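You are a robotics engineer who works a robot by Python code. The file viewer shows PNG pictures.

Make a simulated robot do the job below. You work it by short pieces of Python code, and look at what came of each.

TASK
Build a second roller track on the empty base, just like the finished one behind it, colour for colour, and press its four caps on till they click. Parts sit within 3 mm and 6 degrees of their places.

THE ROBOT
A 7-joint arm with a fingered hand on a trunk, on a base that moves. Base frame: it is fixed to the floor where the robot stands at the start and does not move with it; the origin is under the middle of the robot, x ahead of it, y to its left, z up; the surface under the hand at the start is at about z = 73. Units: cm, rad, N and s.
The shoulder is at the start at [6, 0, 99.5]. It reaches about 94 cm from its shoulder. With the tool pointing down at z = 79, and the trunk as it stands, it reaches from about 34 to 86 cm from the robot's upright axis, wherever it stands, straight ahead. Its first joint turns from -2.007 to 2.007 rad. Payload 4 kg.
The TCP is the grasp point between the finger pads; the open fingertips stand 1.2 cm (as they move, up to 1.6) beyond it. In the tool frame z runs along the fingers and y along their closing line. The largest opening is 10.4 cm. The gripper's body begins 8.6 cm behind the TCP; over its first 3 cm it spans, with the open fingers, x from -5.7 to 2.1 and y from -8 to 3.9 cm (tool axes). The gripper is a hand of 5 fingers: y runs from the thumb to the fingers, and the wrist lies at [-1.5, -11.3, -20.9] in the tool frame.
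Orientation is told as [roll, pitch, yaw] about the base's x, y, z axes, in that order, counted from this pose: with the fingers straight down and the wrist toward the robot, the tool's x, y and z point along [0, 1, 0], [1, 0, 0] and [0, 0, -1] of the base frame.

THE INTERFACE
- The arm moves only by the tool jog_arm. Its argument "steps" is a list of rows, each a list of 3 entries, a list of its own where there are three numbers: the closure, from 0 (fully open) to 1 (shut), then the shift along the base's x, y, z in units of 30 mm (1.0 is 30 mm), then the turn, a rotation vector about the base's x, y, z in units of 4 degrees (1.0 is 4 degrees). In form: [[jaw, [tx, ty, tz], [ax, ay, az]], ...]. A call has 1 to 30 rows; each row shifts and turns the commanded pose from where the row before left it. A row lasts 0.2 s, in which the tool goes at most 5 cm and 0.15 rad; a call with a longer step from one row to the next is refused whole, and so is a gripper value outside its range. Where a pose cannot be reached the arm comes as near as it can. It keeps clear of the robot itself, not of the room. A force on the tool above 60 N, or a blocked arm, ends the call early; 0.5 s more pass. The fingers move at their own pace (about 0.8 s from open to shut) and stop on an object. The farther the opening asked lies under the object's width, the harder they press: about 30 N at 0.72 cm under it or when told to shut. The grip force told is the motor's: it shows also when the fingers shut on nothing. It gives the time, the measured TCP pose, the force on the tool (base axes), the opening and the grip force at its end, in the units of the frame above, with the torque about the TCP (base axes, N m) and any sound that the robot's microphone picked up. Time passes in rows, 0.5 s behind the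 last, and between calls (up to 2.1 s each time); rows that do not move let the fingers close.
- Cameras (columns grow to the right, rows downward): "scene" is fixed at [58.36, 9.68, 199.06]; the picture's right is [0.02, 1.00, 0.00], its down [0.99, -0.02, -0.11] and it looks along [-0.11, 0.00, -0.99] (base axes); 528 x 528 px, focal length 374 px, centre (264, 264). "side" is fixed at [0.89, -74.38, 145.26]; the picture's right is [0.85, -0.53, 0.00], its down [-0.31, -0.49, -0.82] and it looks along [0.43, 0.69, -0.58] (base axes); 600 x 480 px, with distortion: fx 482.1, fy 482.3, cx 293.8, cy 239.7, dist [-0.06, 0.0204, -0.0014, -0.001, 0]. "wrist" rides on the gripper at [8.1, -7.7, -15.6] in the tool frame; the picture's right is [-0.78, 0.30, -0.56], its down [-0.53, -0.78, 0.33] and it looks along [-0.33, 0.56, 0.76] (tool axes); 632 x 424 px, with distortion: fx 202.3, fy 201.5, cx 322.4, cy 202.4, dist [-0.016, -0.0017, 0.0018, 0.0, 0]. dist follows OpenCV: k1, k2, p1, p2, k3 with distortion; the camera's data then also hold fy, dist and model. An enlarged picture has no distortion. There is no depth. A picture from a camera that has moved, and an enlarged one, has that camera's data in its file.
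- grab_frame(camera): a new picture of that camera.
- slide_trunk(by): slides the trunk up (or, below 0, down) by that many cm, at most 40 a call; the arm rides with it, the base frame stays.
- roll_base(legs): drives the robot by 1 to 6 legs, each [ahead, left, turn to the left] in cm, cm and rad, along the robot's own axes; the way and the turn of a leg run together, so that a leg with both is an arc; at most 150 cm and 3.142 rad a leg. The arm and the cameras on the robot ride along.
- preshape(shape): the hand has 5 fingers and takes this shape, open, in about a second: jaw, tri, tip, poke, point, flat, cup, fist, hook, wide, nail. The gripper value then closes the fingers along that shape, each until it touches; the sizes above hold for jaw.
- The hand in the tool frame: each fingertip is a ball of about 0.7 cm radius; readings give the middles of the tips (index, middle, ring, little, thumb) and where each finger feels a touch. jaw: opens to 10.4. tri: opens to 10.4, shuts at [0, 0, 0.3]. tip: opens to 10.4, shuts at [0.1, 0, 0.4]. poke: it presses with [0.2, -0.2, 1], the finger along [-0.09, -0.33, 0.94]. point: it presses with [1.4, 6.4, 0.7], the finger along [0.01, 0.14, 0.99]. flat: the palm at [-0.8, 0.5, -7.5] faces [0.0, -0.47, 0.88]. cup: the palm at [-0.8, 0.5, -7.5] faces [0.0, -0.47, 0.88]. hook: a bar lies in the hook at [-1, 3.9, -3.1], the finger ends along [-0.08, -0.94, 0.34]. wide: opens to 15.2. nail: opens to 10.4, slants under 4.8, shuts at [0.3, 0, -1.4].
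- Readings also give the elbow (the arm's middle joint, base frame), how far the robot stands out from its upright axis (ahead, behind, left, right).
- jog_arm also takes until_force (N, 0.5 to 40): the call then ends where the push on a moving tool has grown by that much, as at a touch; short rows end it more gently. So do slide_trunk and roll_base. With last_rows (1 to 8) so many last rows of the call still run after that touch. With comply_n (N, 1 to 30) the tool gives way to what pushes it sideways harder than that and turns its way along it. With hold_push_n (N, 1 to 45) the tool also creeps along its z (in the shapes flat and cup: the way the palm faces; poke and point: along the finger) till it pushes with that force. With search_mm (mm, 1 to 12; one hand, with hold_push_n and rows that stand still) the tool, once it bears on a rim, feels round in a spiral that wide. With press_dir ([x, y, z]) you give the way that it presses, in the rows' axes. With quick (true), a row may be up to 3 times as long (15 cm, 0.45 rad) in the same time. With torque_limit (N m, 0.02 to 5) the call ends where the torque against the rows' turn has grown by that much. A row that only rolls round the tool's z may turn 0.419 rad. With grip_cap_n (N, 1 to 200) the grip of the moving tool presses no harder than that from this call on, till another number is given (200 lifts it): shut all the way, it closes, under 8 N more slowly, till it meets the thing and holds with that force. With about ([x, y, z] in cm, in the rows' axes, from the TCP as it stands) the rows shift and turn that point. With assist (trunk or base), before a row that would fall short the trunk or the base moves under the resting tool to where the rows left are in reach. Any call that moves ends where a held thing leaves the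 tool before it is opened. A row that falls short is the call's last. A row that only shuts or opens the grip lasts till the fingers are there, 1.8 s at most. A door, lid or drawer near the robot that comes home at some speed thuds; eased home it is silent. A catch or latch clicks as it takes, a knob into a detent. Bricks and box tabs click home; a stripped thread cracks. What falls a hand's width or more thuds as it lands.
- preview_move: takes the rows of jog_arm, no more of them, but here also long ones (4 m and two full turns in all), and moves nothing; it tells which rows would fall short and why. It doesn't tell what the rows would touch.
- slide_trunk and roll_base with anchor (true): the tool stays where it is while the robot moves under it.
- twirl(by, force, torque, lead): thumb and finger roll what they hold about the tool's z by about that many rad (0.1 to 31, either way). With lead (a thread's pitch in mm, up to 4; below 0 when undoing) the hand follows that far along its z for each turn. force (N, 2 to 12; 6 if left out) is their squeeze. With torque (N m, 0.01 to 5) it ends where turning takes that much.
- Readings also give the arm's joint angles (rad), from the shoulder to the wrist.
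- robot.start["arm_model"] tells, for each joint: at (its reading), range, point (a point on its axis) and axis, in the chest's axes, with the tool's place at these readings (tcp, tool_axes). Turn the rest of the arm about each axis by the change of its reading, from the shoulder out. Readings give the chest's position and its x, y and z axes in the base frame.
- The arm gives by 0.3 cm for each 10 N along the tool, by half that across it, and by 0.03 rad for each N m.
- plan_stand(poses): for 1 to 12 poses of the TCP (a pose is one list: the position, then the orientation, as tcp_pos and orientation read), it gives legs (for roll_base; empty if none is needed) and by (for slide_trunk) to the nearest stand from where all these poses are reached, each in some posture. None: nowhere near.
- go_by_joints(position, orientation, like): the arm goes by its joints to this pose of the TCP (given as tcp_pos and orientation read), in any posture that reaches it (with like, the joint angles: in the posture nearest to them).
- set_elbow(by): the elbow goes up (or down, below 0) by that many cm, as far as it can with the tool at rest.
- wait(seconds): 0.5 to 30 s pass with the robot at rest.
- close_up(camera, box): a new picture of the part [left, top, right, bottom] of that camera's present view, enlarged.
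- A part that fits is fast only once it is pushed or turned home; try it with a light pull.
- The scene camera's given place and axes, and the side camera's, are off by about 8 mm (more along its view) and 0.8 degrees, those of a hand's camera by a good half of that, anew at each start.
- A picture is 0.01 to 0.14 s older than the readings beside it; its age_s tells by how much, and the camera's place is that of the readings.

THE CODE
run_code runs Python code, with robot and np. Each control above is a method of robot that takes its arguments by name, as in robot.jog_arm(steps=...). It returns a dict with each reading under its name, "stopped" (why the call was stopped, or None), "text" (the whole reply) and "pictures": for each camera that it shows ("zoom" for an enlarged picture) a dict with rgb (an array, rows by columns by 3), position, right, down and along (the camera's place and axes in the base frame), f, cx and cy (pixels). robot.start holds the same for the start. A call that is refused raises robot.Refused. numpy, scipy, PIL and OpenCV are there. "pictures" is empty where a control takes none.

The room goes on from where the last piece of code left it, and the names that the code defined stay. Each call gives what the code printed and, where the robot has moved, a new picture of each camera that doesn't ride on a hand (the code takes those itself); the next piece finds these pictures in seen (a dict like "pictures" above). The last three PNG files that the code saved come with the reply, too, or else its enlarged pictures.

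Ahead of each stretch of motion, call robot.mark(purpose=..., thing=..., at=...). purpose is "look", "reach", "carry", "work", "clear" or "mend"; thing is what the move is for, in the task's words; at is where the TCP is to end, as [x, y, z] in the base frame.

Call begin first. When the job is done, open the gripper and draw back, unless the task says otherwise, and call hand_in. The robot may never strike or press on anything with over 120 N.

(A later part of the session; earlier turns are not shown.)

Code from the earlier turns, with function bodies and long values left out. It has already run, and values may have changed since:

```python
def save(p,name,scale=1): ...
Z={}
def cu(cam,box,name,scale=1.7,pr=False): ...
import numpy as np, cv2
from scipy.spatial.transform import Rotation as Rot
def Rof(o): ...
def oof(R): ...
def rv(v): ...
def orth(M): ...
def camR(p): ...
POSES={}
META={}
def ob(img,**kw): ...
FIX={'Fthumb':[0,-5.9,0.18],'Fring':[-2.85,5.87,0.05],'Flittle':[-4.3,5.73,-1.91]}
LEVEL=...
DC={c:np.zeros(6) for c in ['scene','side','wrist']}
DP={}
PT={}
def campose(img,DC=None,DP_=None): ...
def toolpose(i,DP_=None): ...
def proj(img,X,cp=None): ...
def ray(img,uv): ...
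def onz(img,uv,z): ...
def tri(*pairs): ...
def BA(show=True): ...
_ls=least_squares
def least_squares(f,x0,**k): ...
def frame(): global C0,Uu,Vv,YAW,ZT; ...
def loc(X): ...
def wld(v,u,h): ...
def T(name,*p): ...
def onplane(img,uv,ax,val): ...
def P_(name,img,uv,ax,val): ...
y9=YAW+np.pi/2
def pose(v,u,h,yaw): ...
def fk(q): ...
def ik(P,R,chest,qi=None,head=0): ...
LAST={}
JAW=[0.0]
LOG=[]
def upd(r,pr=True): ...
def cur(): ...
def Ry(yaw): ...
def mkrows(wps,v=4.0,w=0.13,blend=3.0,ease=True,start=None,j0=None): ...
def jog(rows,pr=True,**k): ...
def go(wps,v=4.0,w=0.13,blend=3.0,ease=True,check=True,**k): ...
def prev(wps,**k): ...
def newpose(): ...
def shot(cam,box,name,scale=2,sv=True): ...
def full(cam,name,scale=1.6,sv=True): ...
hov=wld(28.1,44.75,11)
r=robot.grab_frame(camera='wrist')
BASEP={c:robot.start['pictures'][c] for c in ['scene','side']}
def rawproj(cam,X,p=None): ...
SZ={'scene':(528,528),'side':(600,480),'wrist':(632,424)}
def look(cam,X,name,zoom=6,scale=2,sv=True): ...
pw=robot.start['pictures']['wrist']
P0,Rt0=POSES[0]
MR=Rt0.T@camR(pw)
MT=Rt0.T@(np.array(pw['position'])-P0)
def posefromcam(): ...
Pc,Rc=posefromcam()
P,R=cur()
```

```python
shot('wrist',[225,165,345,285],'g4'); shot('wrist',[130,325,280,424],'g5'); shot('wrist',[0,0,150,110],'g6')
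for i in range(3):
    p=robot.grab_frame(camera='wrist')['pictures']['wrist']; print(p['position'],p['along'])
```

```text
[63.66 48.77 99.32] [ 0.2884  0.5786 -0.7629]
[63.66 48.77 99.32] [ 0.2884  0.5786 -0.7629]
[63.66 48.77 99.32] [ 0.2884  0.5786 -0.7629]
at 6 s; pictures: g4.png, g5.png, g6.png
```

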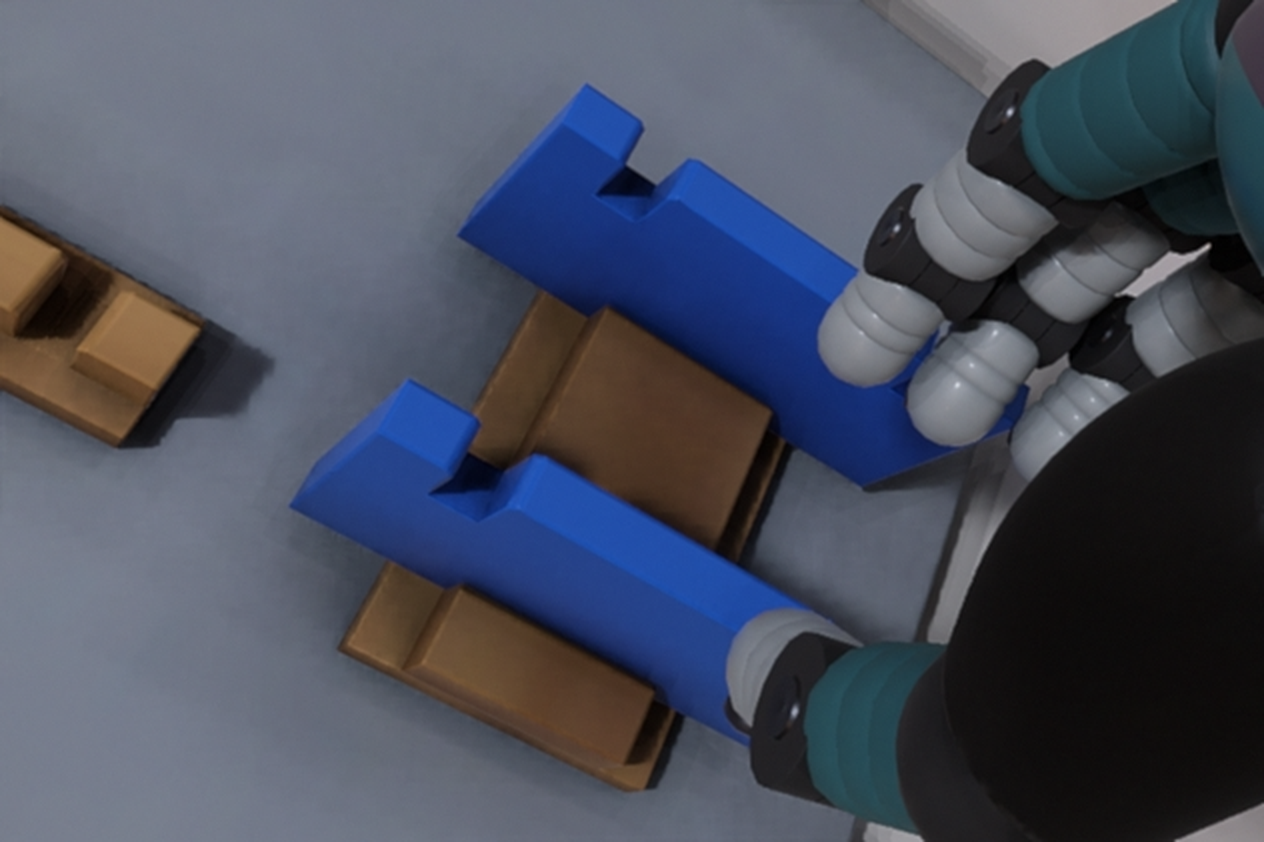

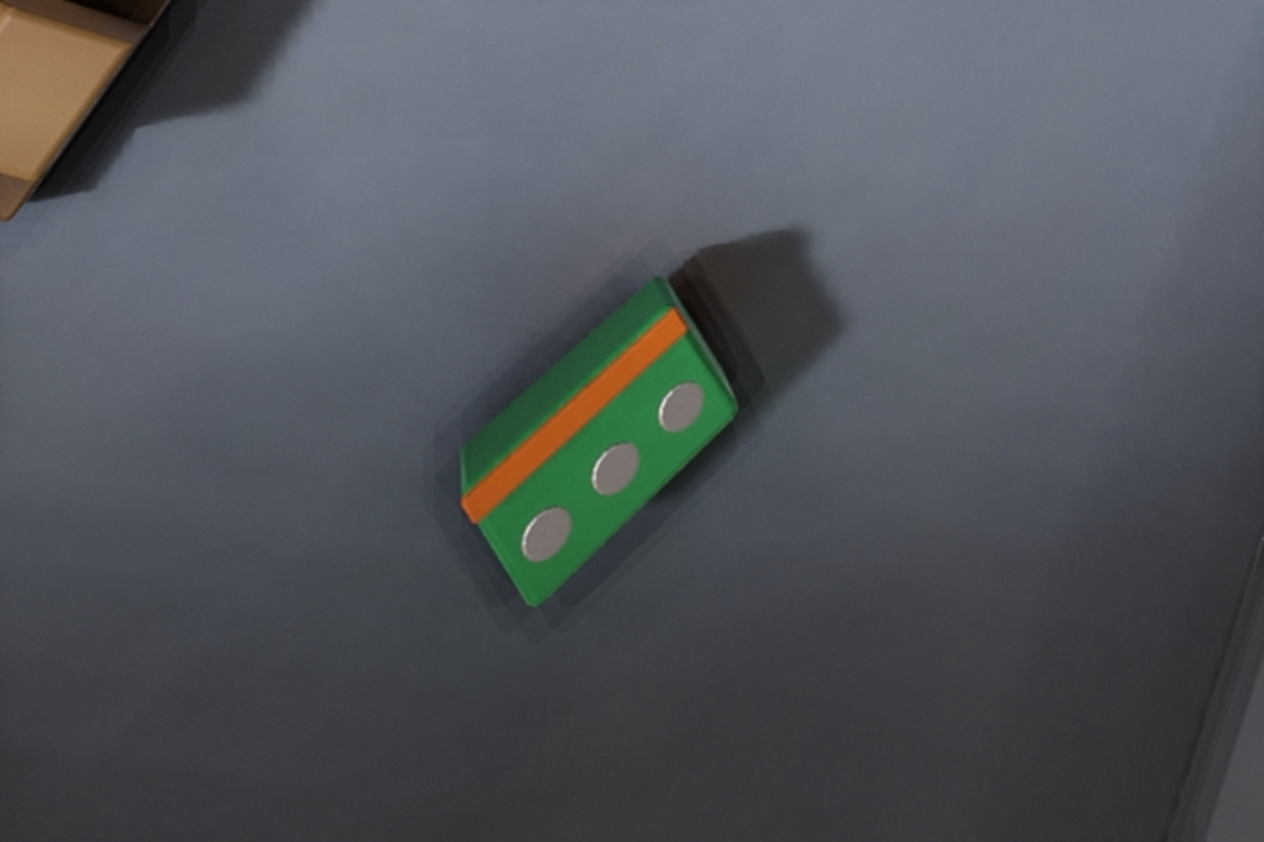

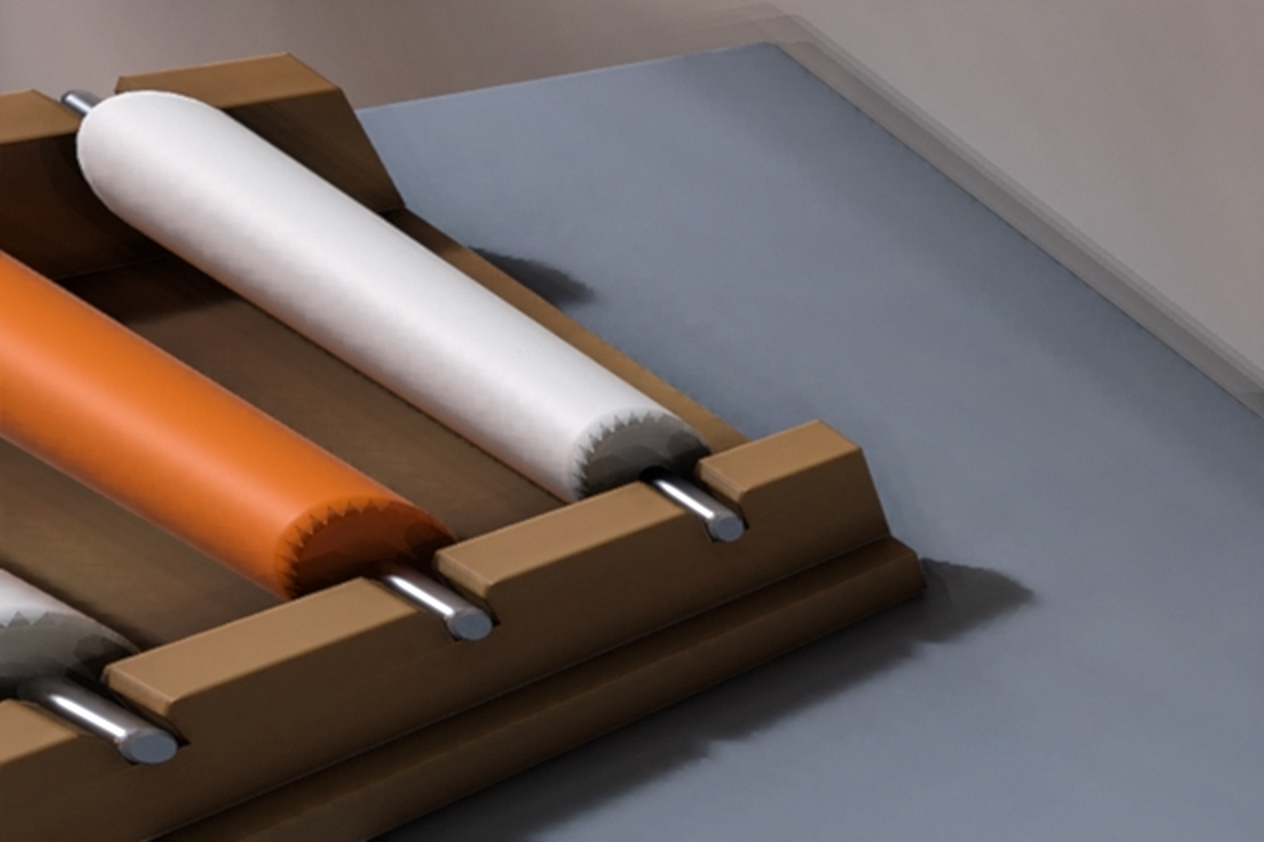

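```python
READ={0:(P0,Rt0),1:(np.array([52.89,44.59,100.67]),Rof([-0.004,0.003,0.003])),2:cur()}
MT=np.array([8.1,-7.7,-15.6])
def pfc(p): R=camR(p)@MR.T; return np.array(p['position'])-R@MT,R
print(POSES.keys(),[ (n,META[n]['pose']) for n in META if n[0] in 'fg'])
POSES[0]=pfc(pw); POSES[1]=(POSES[1][0]+POSES[1][1]@(np.array([8.17110951,-7.85820607,-15.52637326])-MT),POSES[1][1]); POSES[2]=pfc(Z['g3'])
def newpose():
    P,R=posefromcam(); i=max(POSES)
    if np.allclose(POSES[i][0],P,atol=1e-3) and np.allclose(POSES[i][1],R,atol=1e-4): return i
    POSES[i+1]=(P,R); READ[i+1]=cur(); return i+1
ob('g1',T2=(555,553),T4=(644,534),T3=(661,644))
FIX.update(Fi2=[0.64,2.35,0.46],Fm2=[-1.15,2.4,0.45],Ft2=[-0.07,-2.43,0.34])
ob('g4',Fi2=(866,338,4),Fm2=(954,398,4),Ft2=(779,661,4),S1a=(378,430,3),S1b=(408,379,3),S1c=(290,505,3),S2a=(566,120,3),S2b=(587,84,3),S2c=(458,235,3),S2d=(864,488,3),k1=(339,649,3),k2=(119,447,3))
ob('g2',Fi2=(516,614,4),Fm2=(565,606,4),Ft2=(629,665,4))
ob('g5',tb1=(615,468,3))
ob('g6',ax8=(727,528,3),ax7=(472,624,3),ax6=(154,747,3))
ob('c8',ax8=(985,560,2),ax7=(857,571,2),ax6=(730,583,2))
ob('c7',S1a=(557,495,2),S1b=(590,495,2),S1c=(481,488,2),S2a=(780,473,2),S2b=(813,473,2),S2c=(696,467,2),S2d=(749,833,2))
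ob('b5',S1a=(524,392,2),S1b=(508,379,2),S1c=(533,569,2),S2a=(411,317,2),S2b=(395,305,2),S2c=(421,492,2))
ob('g4',k1=None,k2=None)
LEVEL+= [['ax6','ax7','ax8'],['S1a','S1b','S2a','S2b'],['S1c','S2c','S2d']]
PSIG=(0.1,0.002)
sd=BA(False); frame(); print(C0,YAW)
def cmp():
    for i in DP:
        P,R=toolpose(i); print(i,'fit-cam',DP[i].round(3),'fit-read',(P-READ[i][0]).round(2),Rot.from_matrix(R@READ[i][1].T).as_rotvec().round(4))
cmp()
for n in ['S1a','S1b','S1c','S2a','S2b','S2c','S2d','ax8','b_nl','b_nr','b_fl','rA_l','rA_r','T1','T2','T3','T4']: print(n,(loc(PT[n]) if n[0]!='T' else PT[n]).round(2),sd[2][n].round(2))
print(loc(toolpose(2)[0]))
```

```text
dict_keys([0, 1, 2]) [('f1', 1), ('f2', 1), ('f3', 1), ('g1', 2), ('g2', 2), ('g3', 2), ('g4', 2), ('g5', 2), ('g6', 2)]
rms 0.4329685994779974
  out g4 Ft2 [8.8 8.2]
scene [ 0.262  -0.2807 -0.3441  0.0127  0.0079  0.0064]
side [-0.0695 -0.1157 -1.0318 -0.0011  0.0079  0.0015]
wrist [ 0.3405  0.4451  0.177  -0.004   0.0015 -0.0027]
[46.13875288 10.16747491 72.97503874] 0.07294082710179861
0 fit-cam [ 0.031 -0.007  0.016 -0.001  0.    -0.001] fit-read [-0.13  0.06 -0.06] [-0.001   0.0004 -0.0013]
1 fit-cam [ 0.058 -0.101  0.043  0.    -0.     0.   ] fit-read [ 0.02  0.05 -0.1 ] [-0.0001 -0.0007 -0.0005]
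2 fit-cam [-0.076  0.102 -0.08   0.     0.     0.001] fit-read [ 0.06  0.11 -0.03] [ 0.0005  0.0002 -0.0028]
S1a [23.   44.15  6.23] [0.09 0.1  0.1 ]
S1b [23.03 45.03  6.23] [0.09 0.1  0.1 ]
S1c [23.01 44.15  0.84] [0.09 0.1  0.11]
S2a [23.02 50.18  6.23] [0.1  0.11 0.1 ]
S2b [23.05 51.05  6.23] [0.09 0.11 0.1 ]
S2c [23.03 50.18  0.84] [0.1  0.11 0.11]
S2d [33.04 50.14  0.84] [0.11 0.12 0.11]
ax8 [ 0.68 51.58  2.19] [0.1  0.12 0.15]
b_nl [-4.8  17.01  1.27] [0.09 0.09 0.09]
b_nr [ -4.79 -17.01   1.27] [0.13 0.15 0.09]
b_fl [ 4.8  17.01  1.27] [0.08 0.08 0.09]
rA_l [15.88 16.83  6.68] [0.08 0.08 0.09]
rA_r [ 15.88 -15.17   6.68] [0.13 0.14 0.09]
T1 [ -2.61  -2.65 -13.09] [0.06 0.05 0.08]
T2 [ -0.13  -2.73 -12.97] [0.05 0.05 0.09]
T3 [ -2.6   -0.02 -11.54] [0.05 0.04 0.06]
T4 [ -0.14  -0.02 -11.51] [0.05 0.04 0.09]
[28.28723564 45.02191169 10.64398276]
at 6 s; pictures: none, as the robot has not moved
```

```python
EST={'P':toolpose(2)[0].copy(),'R':toolpose(2)[1].copy(),'v':0.03**2,'w':0.001**2}
def readpose(): return np.array(LAST['tcp_pos']),Rof(LAST['orientation'])
def cur(): return EST['P'].copy(),EST['R'].copy()
def fuse(rows=None):
    Pr,Rr=readpose(); Pc,Rc=posefromcam()
    Pm=(Pr+Pc)/2; Rm=rv(0.5*Rot.from_matrix(Rr@Rc.T).as_rotvec())@Rc
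    if rows is None: EST.update(P=Pm,R=Rm,v=0.06**2,w=0.0015**2); return
    P,R=cur(); L=0; A=0
    for j,t,a in rows:
        P=P+3*np.array(t); R=rv(np.radians(4)*np.array(a))@R; L+=3*np.linalg.norm(t); A+=np.radians(4)*np.linalg.norm(a)
    v=EST['v']+min(0.1,0.02+0.004*L+0.05*A)**2; w=EST['w']+min(0.004,0.0005+0.0002*L+0.004*A)**2
    d=Pm-P; e=Rot.from_matrix(Rm@R.T).as_rotvec()
    if np.abs(d).max()>0.3 or np.abs(e).max()>0.012:
        print('    (off the commanded pose by',d.round(2),e.round(3),')'); EST.update(P=Pm,R=Rm,v=0.06**2,w=0.0015**2); return
    k=v/(v+0.06**2); kw=w/(w+0.0015**2)
    EST.update(P=P+k*d,R=rv(kw*e)@R,v=v*(1-k),w=w*(1-kw))
def locv(F): F=np.array(F); return np.array([F@Vv,F@Uu,F[2]])
def upd(r,pr=True,rows=None):
    LAST.clear(); LAST.update(r); LOG.append({k:v for k,v in r.items() if k!='pictures'})
    fuse(rows)
    if pr:
        P,R=cur(); o=oof(R); o[2]-=YAW
        print('t',r.get('clock'),'loc',loc(P).round(2),'read',loc(readpose()[0]).round(2),'ori',o.round(3),'F',locv(r['force']).round(1),'Tq',locv(r['ft_torque']).round(2),'open',r['opening'],'gf',r['finger_force'],'stop',r['stopped'])
        extra=[l for l in r['text'].split('\n') if not any(l.startswith(k) for k in ['clock','tcp_pos','orientation','force:','ft_torque','opening','finger_force','shape','fingertips','joint angles','elbow','trunk travel','robot x','stands out','chest ','joints allow'])]
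        if extra: print('   ',' | '.join(extra))
    return r
def jog(rows,pr=True,**k):
    r=robot.jog_arm(steps=rows,**k); JAW[0]=rows[-1][0]
    plain=r['stopped'] is None and not any(a in k for a in ['hold_push_n','comply_n','search_mm','about'])
    return upd(r,pr,rows if plain else None)
def newpose():
    P,R=posefromcam(); i=max(POSES)
    if np.allclose(POSES[i][0],P,atol=1e-3) and np.allclose(POSES[i][1],R,atol=1e-4): return i
    POSES[i+1]=(P,R); READ[i+1]=readpose(); return i+1
def still(j,n=1): return [[j,[0,0,0],[0,0,0]] for _ in range(n)]
y9=YAW+np.pi/2
g=wld(27.7,44.6,4.8)
robot.mark(purpose='reach',thing='first blue support',at=g.tolist())
go([(wld(27.7,44.6,8.5),Ry(y9)),(g,Ry(y9))],v=2.0,blend=1.5)
jog(still(1.0,1)+still(1.0,1),grip_cap_n=15); print(LAST['fingertips'])
shot('wrist',[240,170,360,290],'h1'); look('side',wld(28,44.6,6),'h2')
```

```text
t 7.5 loc [27.67 44.47  4.89] read [27.53 44.22  5.13] ori [0.001 0.001 1.573] F [-0.6 -0.8 -2. ] Tq [ 0.01 -0.    0.  ] open 3.31 gf 0.1 stop None
t 9.6 loc [27.64 44.4   4.95] read [27.53 44.25  5.14] ori [0.001 0.001 1.576] F [-0.8  0.7  0.9] Tq [-0.01 -0.03  0.14] open 0.28 gf 15.4 stop None
    mean force: [-0.13, 0.71, 0.25] | touch: [[0.56, 0.24, 0.41], [-0.98, 0.28, 0.44], [-2.75, 0.14, 0.02], [-4.31, -0.04, -1.22], [0.08, -0.73, 0.26]]
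[[0.63, 0.71, 0.42], [-0.99, 0.73, 0.41], [-2.79, 0.65, 0.1], [-4.32, 0.45, -1.2], [0.11, -1.17, 0.28]]
at 10 s; pictures: scene, side, h1.png, h2.png
```

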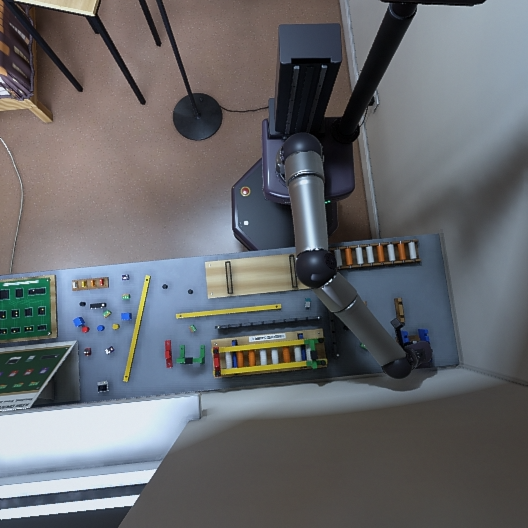

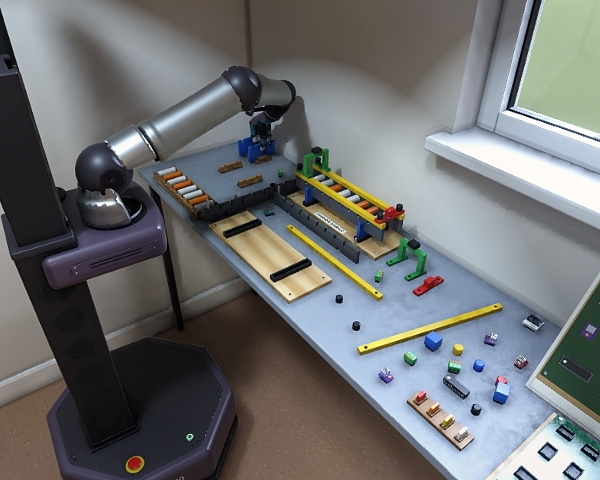

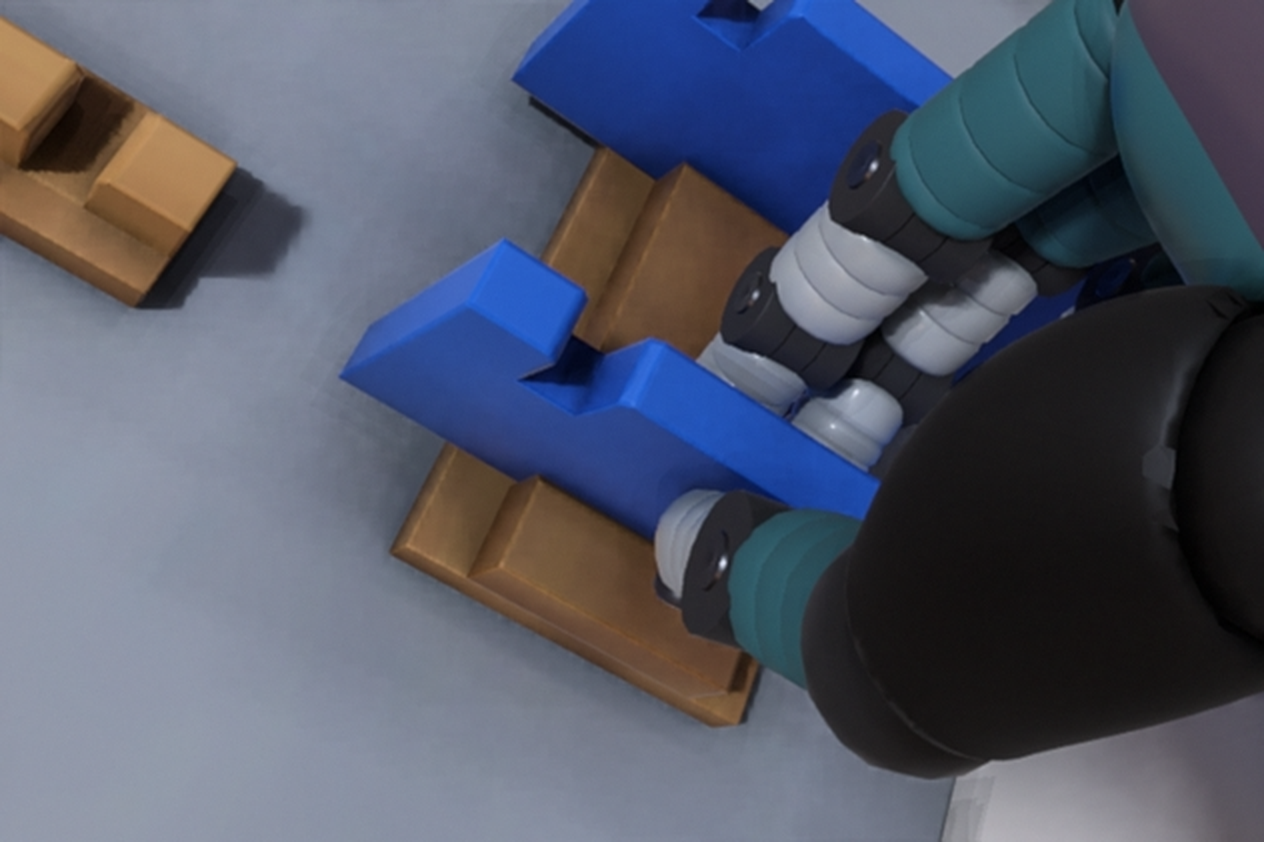

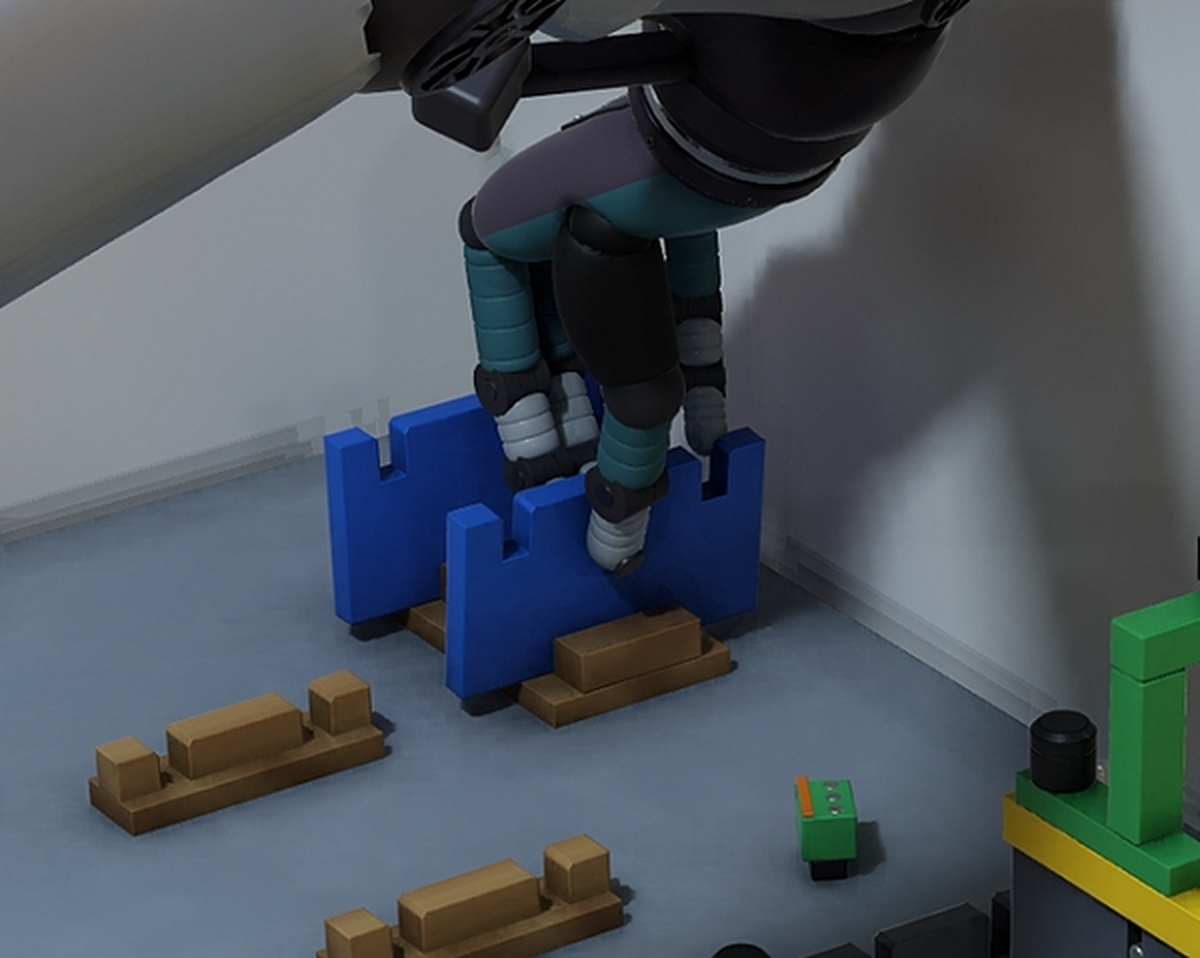

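```python
ob('g4',k1=(341,648,3),k2=(120,445,3)); ob('h1',k1=(391,552,3),k2=(135,305,3),S2c=(513,78,3),Fm3=None)
ob('b5',k1=(627,573,2),k2=(455,604,2)); ob('c7',k1=(427,565,2),k2=(449,386,2))
FIX['Ft3']=[0.11,-1.17,0.28]; ob('h2',Ft3=(615,541,4))
ob('g2',Tr5=(637,229,2),Tr6=(742,291,2)); ob('h2',Tr5=(651,142,2),Tr6=(753,199,2))
PSIG=(0.15,0.002)
sd=BA(False); frame(); print(C0,YAW); cmp()
print(loc(toolpose(max(POSES))[0]))
T('a',('h1',(468,304)),('h2',(466,528)));T('b',('h1',(503,239)),('h2',(447,514)));T('c',('h1',(340,376)),('h2',(464,698)))
for n in ['S1a','S1b','S1c']: print(loc(PT[n]).round(2), proj('h2',PT[n]).round(0))
```

```text
rms 0.4488184387258691
  out g4 Ft2 [8.4 8.9]
scene [ 0.1845 -0.2747 -0.283   0.0127  0.0082  0.0061]
side [-0.0027 -0.1082 -0.9905 -0.0012  0.0076  0.0015]
wrist [ 0.3579  0.4279  0.1785 -0.0044  0.0007 -0.0029]
[46.15187464 10.12778152 72.9667649 ] 0.073195598813631
0 fit-cam [ 0.05  -0.061 -0.003 -0.001  0.    -0.001] fit-read [-0.11  0.01 -0.08] [-0.0012  0.0002 -0.0013]
1 fit-cam [ 0.066 -0.163  0.031  0.    -0.     0.   ] fit-read [ 0.03 -0.01 -0.11] [-0.0002 -0.0007 -0.0005]
2 fit-cam [-0.085  0.052 -0.11  -0.    -0.     0.   ] fit-read [ 0.05  0.06 -0.06] [-0.0002 -0.0005 -0.0031]
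3 fit-cam [-0.002  0.168  0.044  0.     0.001  0.   ] fit-read [ 0.14  0.19 -0.12] [ 0.0003 -0.0012 -0.0033]
[27.68415742 44.46652999  5.03690735]
a [23.12 43.63  6.18] [0.004, 0.004]
b [23.09 44.53  6.27] [0.017, 0.017]
c [23.08 44.21  0.84] [0.011, 0.011]
[22.98 44.14  6.22] [452. 522.]
[23.02 45.01  6.22] [436. 510.]
[23.   44.13  0.83] [463. 700.]
at 10 s; pictures: none, as the robot has not moved
```

```python
P,R=toolpose(max(POSES)); EST.update(P=P.copy(),R=R.copy(),v=0.03**2,w=0.001**2)
robot.mark(purpose='carry',thing='first blue support',at=wld(-0.35,-10.8,5.4).tolist())
go([(P+[0,0,4.0],R)],v=1.5); print(LAST['fingertips'])
shot('wrist',[240,170,360,290],'h3'); look('side',wld(28,44.6,9),'h4')
```

```text
t 11.4 loc [27.71 44.48  9.04] read [27.69 44.43  9.09] ori [0.001 0.001 1.576] F [0.2 0.2 0.1] Tq [-0.01 -0.03 -0.04] open 0.25 gf 15.3 stop None
    touch: [[0.79, 0.4, 0.36], [-1.01, 0.12, 0.41], [-2.67, -0.06, 0.0], -, [0.14, -0.53, 0.27]]
[[0.7, 0.81, 0.42], [-1.03, 0.6, 0.4], [-2.65, 0.54, 0.02], [-4.25, 0.31, -1.27], [0.18, -1.13, 0.28]]
at 11 s; pictures: scene, side, h3.png, h4.png
```

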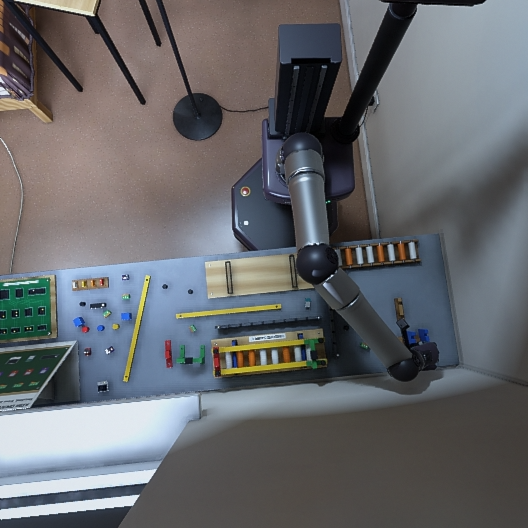

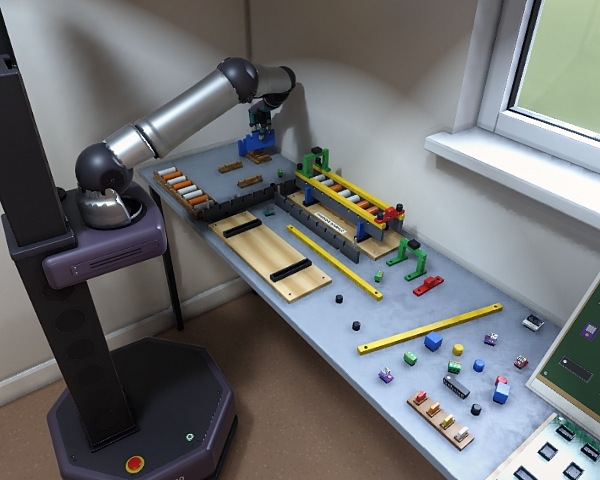

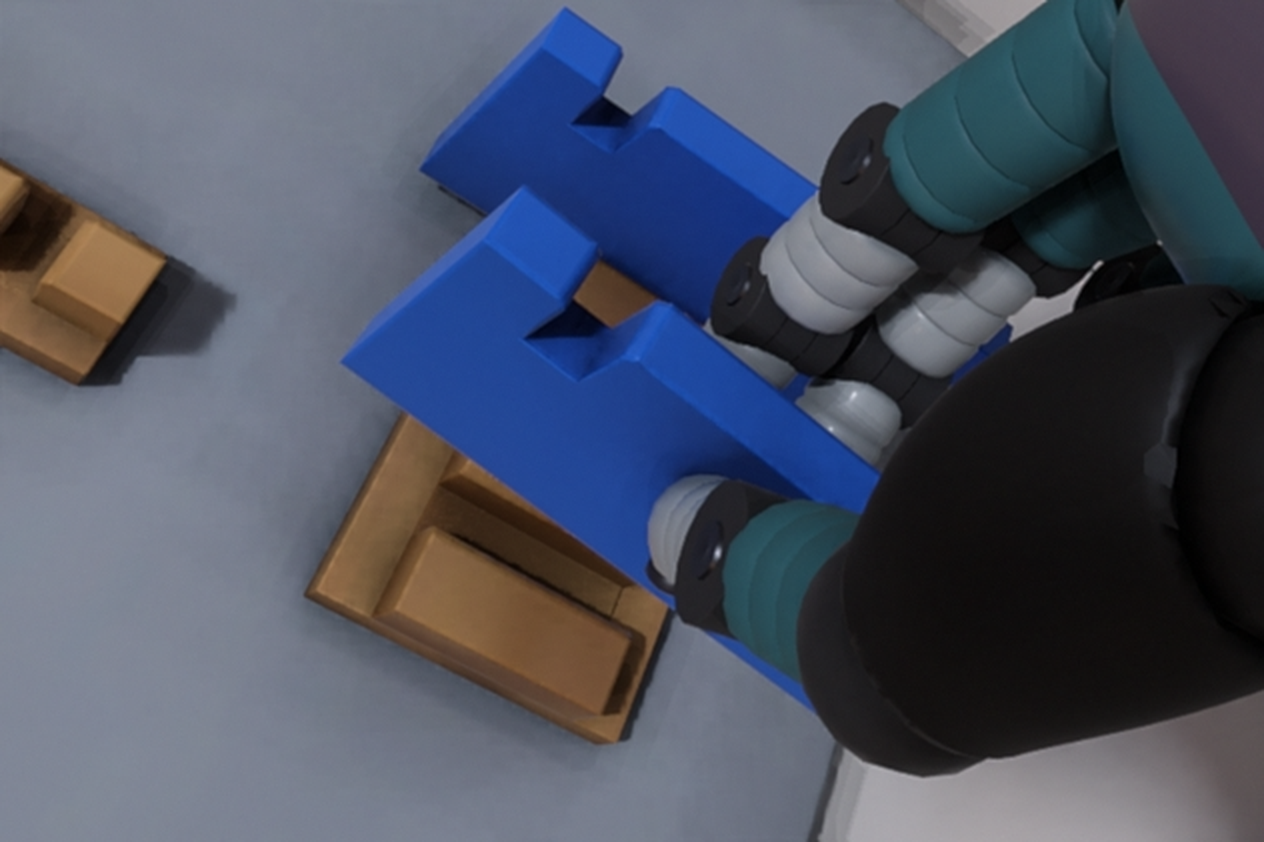

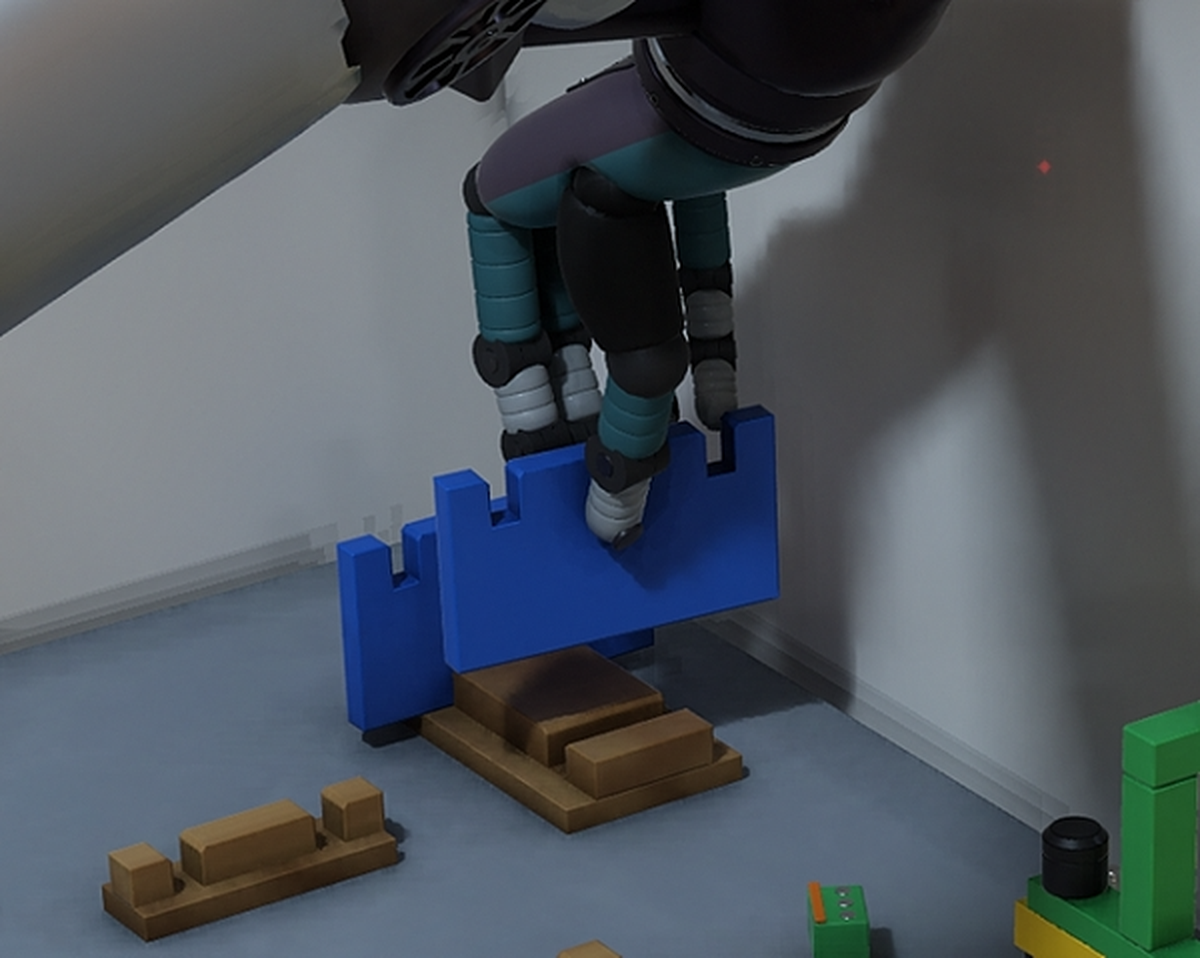

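```python
def Lf(): return np.array([Vv,Uu,[0,0,1.]]).T
def fitpose(obs,P0_,R0_=None,sig=None,pr=True):
    # obs: (img, model point, uv); returns world pose
    R0_=Lf() if R0_ is None else R0_
    def f(x):
        R=rv(x[3:])@R0_; P=P0_+x[:3]
        r=[proj(i,P+R@np.array(m,float))-np.array(uv) for i,m,uv in obs]
        r=np.concatenate(r)/2.5
        return np.concatenate([r,x/(np.array(sig) if sig is not None else np.array([3,3,3,.5,.5,.5]))])
    s=_ls(f,np.zeros(6),loss='soft_l1',f_scale=2); x=s.x
    R=rv(x[3:])@R0_; P=P0_+x[:3]
    if pr:
        sdv=np.sqrt(np.diag(np.linalg.inv(s.jac.T@s.jac)))
        print('part at',loc(P).round(2),'tilt deg (about v,u,z)',np.degrees(Rot.from_matrix(Lf().T@R).as_rotvec()).round(2),'sd',sdv[:3].round(2),np.degrees(sdv[3:]).round(2)); print('  res',(s.fun[:-6]*2.5).round(0))
    return P,R
def locate(obs,pr=True):
    # refine the current hand pose from static/tool points: obs (img,name or xyz,uv)
    i=META[obs[0][0]]['pose']; P,R=cur(); Pb,Rb=POSES[i]
    x0=np.concatenate([P-Pb,Rot.from_matrix(R@Rb.T).as_rotvec()])
    def f(x):
        dp={i:x}; r=[]
        for img,n,uv in obs:
            X=PT[n] if isinstance(n,str) else np.array(n)
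            if isinstance(n,str) and n[0]=='T': tp=toolpose(i,dp); X=tp[0]+tp[1]@X
            r.append((proj(img,X,campose(img,None,dp))-np.array(uv))/2.5)
        return np.concatenate(r+[(x-x0)/np.array([.1,.1,.1,.002,.002,.002])])
    s=_ls(f,x0,loss='soft_l1',f_scale=2); DP[i]=s.x; P2,R2=toolpose(i)
    if pr: print('hand',loc(P2).round(2),'moved',locv(P2-P).round(2),Rot.from_matrix(R2@R.T).as_rotvec().round(4),'res',(s.fun[:-6]*2.5).round(0))
    EST.update(P=P2.copy(),R=R2.copy(),v=0.03**2,w=0.001**2)
HELD={}
def hold(Po,Ro):
    P,R=cur(); HELD['t']=R.T@(Po-P); HELD['R']=R.T@Ro; print('in tool',HELD['t'].round(2))
def toolfor(Po,Ro=None):
    Ro=Lf() if Ro is None else Ro
    R=Ro@HELD['R'].T; return Po-R@HELD['t'],R
def part():
    P,R=cur(); return P+R@HELD['t'],R@HELD['R']
locate([('h3','k1',(306,595)),('h3','k2',(79,383)),('h3','S2c',(419,169)),('h3','S2b',(566,7)),('h3','S2a',(542,50)),('h4','Tr5',(655,100)),('h4','Tr6',(757,160))])
Po,Ro=fitpose([('h3',(-5,-.45,5.4),(486,242)),('h3',(-5,.45,5.4),(525,186)),('h3',(-5,-.45,0),(342,361)),
 ('h4',(-5,-.45,5.4),(446,489)),('h4',(-5,.45,5.4),(434,476)),('h4',(-5,-.45,0),(458,672)),('h4',(5,-.45,5.4),(775,415)),('h4',(5,-.45,0),(779,597))],wld(28,44.5,4.8))
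hold(Po,Ro)
Pt,Rt=toolfor(wld(0,-10.8,3.4)); print(loc(Pt),oof(Rt))
r=prev([(wld(26,42,13),None),(wld(8,22,13),Rt),(Pt+[0,2,3],Rt),(Pt,Rt)],blend=[3,10,2])
```

```text
hand [27.68 44.59  8.98] moved [-0.03  0.11 -0.06] [ 0.001  -0.0005 -0.0003] res [ 1.  1.  0. -1.  3. -0. -1.  2. -1. -4. -1. -1.  1. -1.]
part at [27.99 44.39  4.84] tilt deg (about v,u,z) [ 0.36 -0.37 -6.97] sd [0.03 0.07 0.05] [0.47 0.3  0.6 ]
  res [-0. -1.  0.  1. -0. -0.  2. -0. -0.  1.  1. -0. -0.  1.  0. -1.]
in tool [-0.31 -0.2   4.14]
[ -0.30959376 -10.61217383   7.54538747] [0.00726933 0.00610636 1.77010143]
20 rows
every row is in reach
fingertips at the last pose, as now bent (base frame): [[45.7, 0.0, 80.1], [47.4, 0.2, 80.1], [49.1, 0.4, 80.5], [50.7, 0.5, 81.8], [46.6, -1.7, 80.2]]
at 11 s; pictures: scene, side
```

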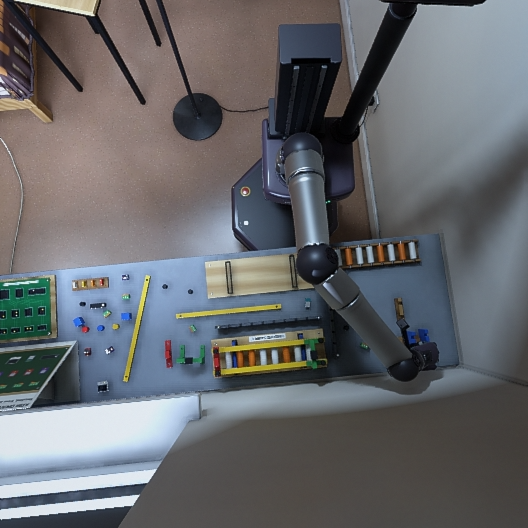

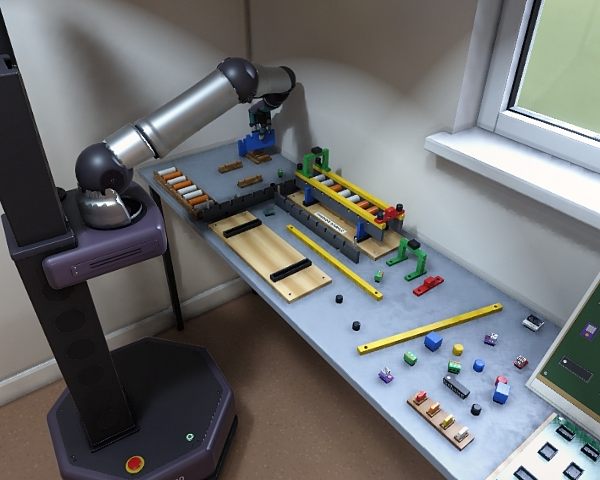

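```python
Pt,Rt=toolfor(wld(0,-10.8,3.1))
go([(wld(26,42,13),None),(wld(8,22,13),Rt),(Pt+[0,2,3],Rt),(Pt,Rt)],blend=[3,10,2]); print(LAST['fingertips'],LAST['joint angles'])
look('wrist',wld(-1,-10.8,4),'i1',3.3); look('side',wld(0,-10.8,4),'i2'); look('scene',wld(0,-10.8,6),'i3')
```

```text
t 16.5 loc [ -0.33 -10.78   7.26] read [ -0.39 -10.84   7.28] ori [0.009 0.001 1.692] F [ 0.1 -0.4 -0.6] Tq [ 0.03 -0.   -0.04] open 0.16 gf 14.6 stop None
    touch: [[0.83, 0.3, 0.48], [-1.0, 0.12, 0.55], [-2.65, 0.02, -0.08], [-4.23, -0.23, -1.2], [0.04, -0.7, 0.26]]
[[0.65, 0.66, 0.31], [-1.03, 0.6, 0.4], [-2.65, 0.54, 0.02], [-4.23, 0.33, -1.3], [0.01, -1.23, 0.28]] [1.398, 1.0, 0.972, 1.6, -0.307, 1.36, -2.138]
at 17 s; pictures: scene, side, i1.png, i2.png, i3.png
```

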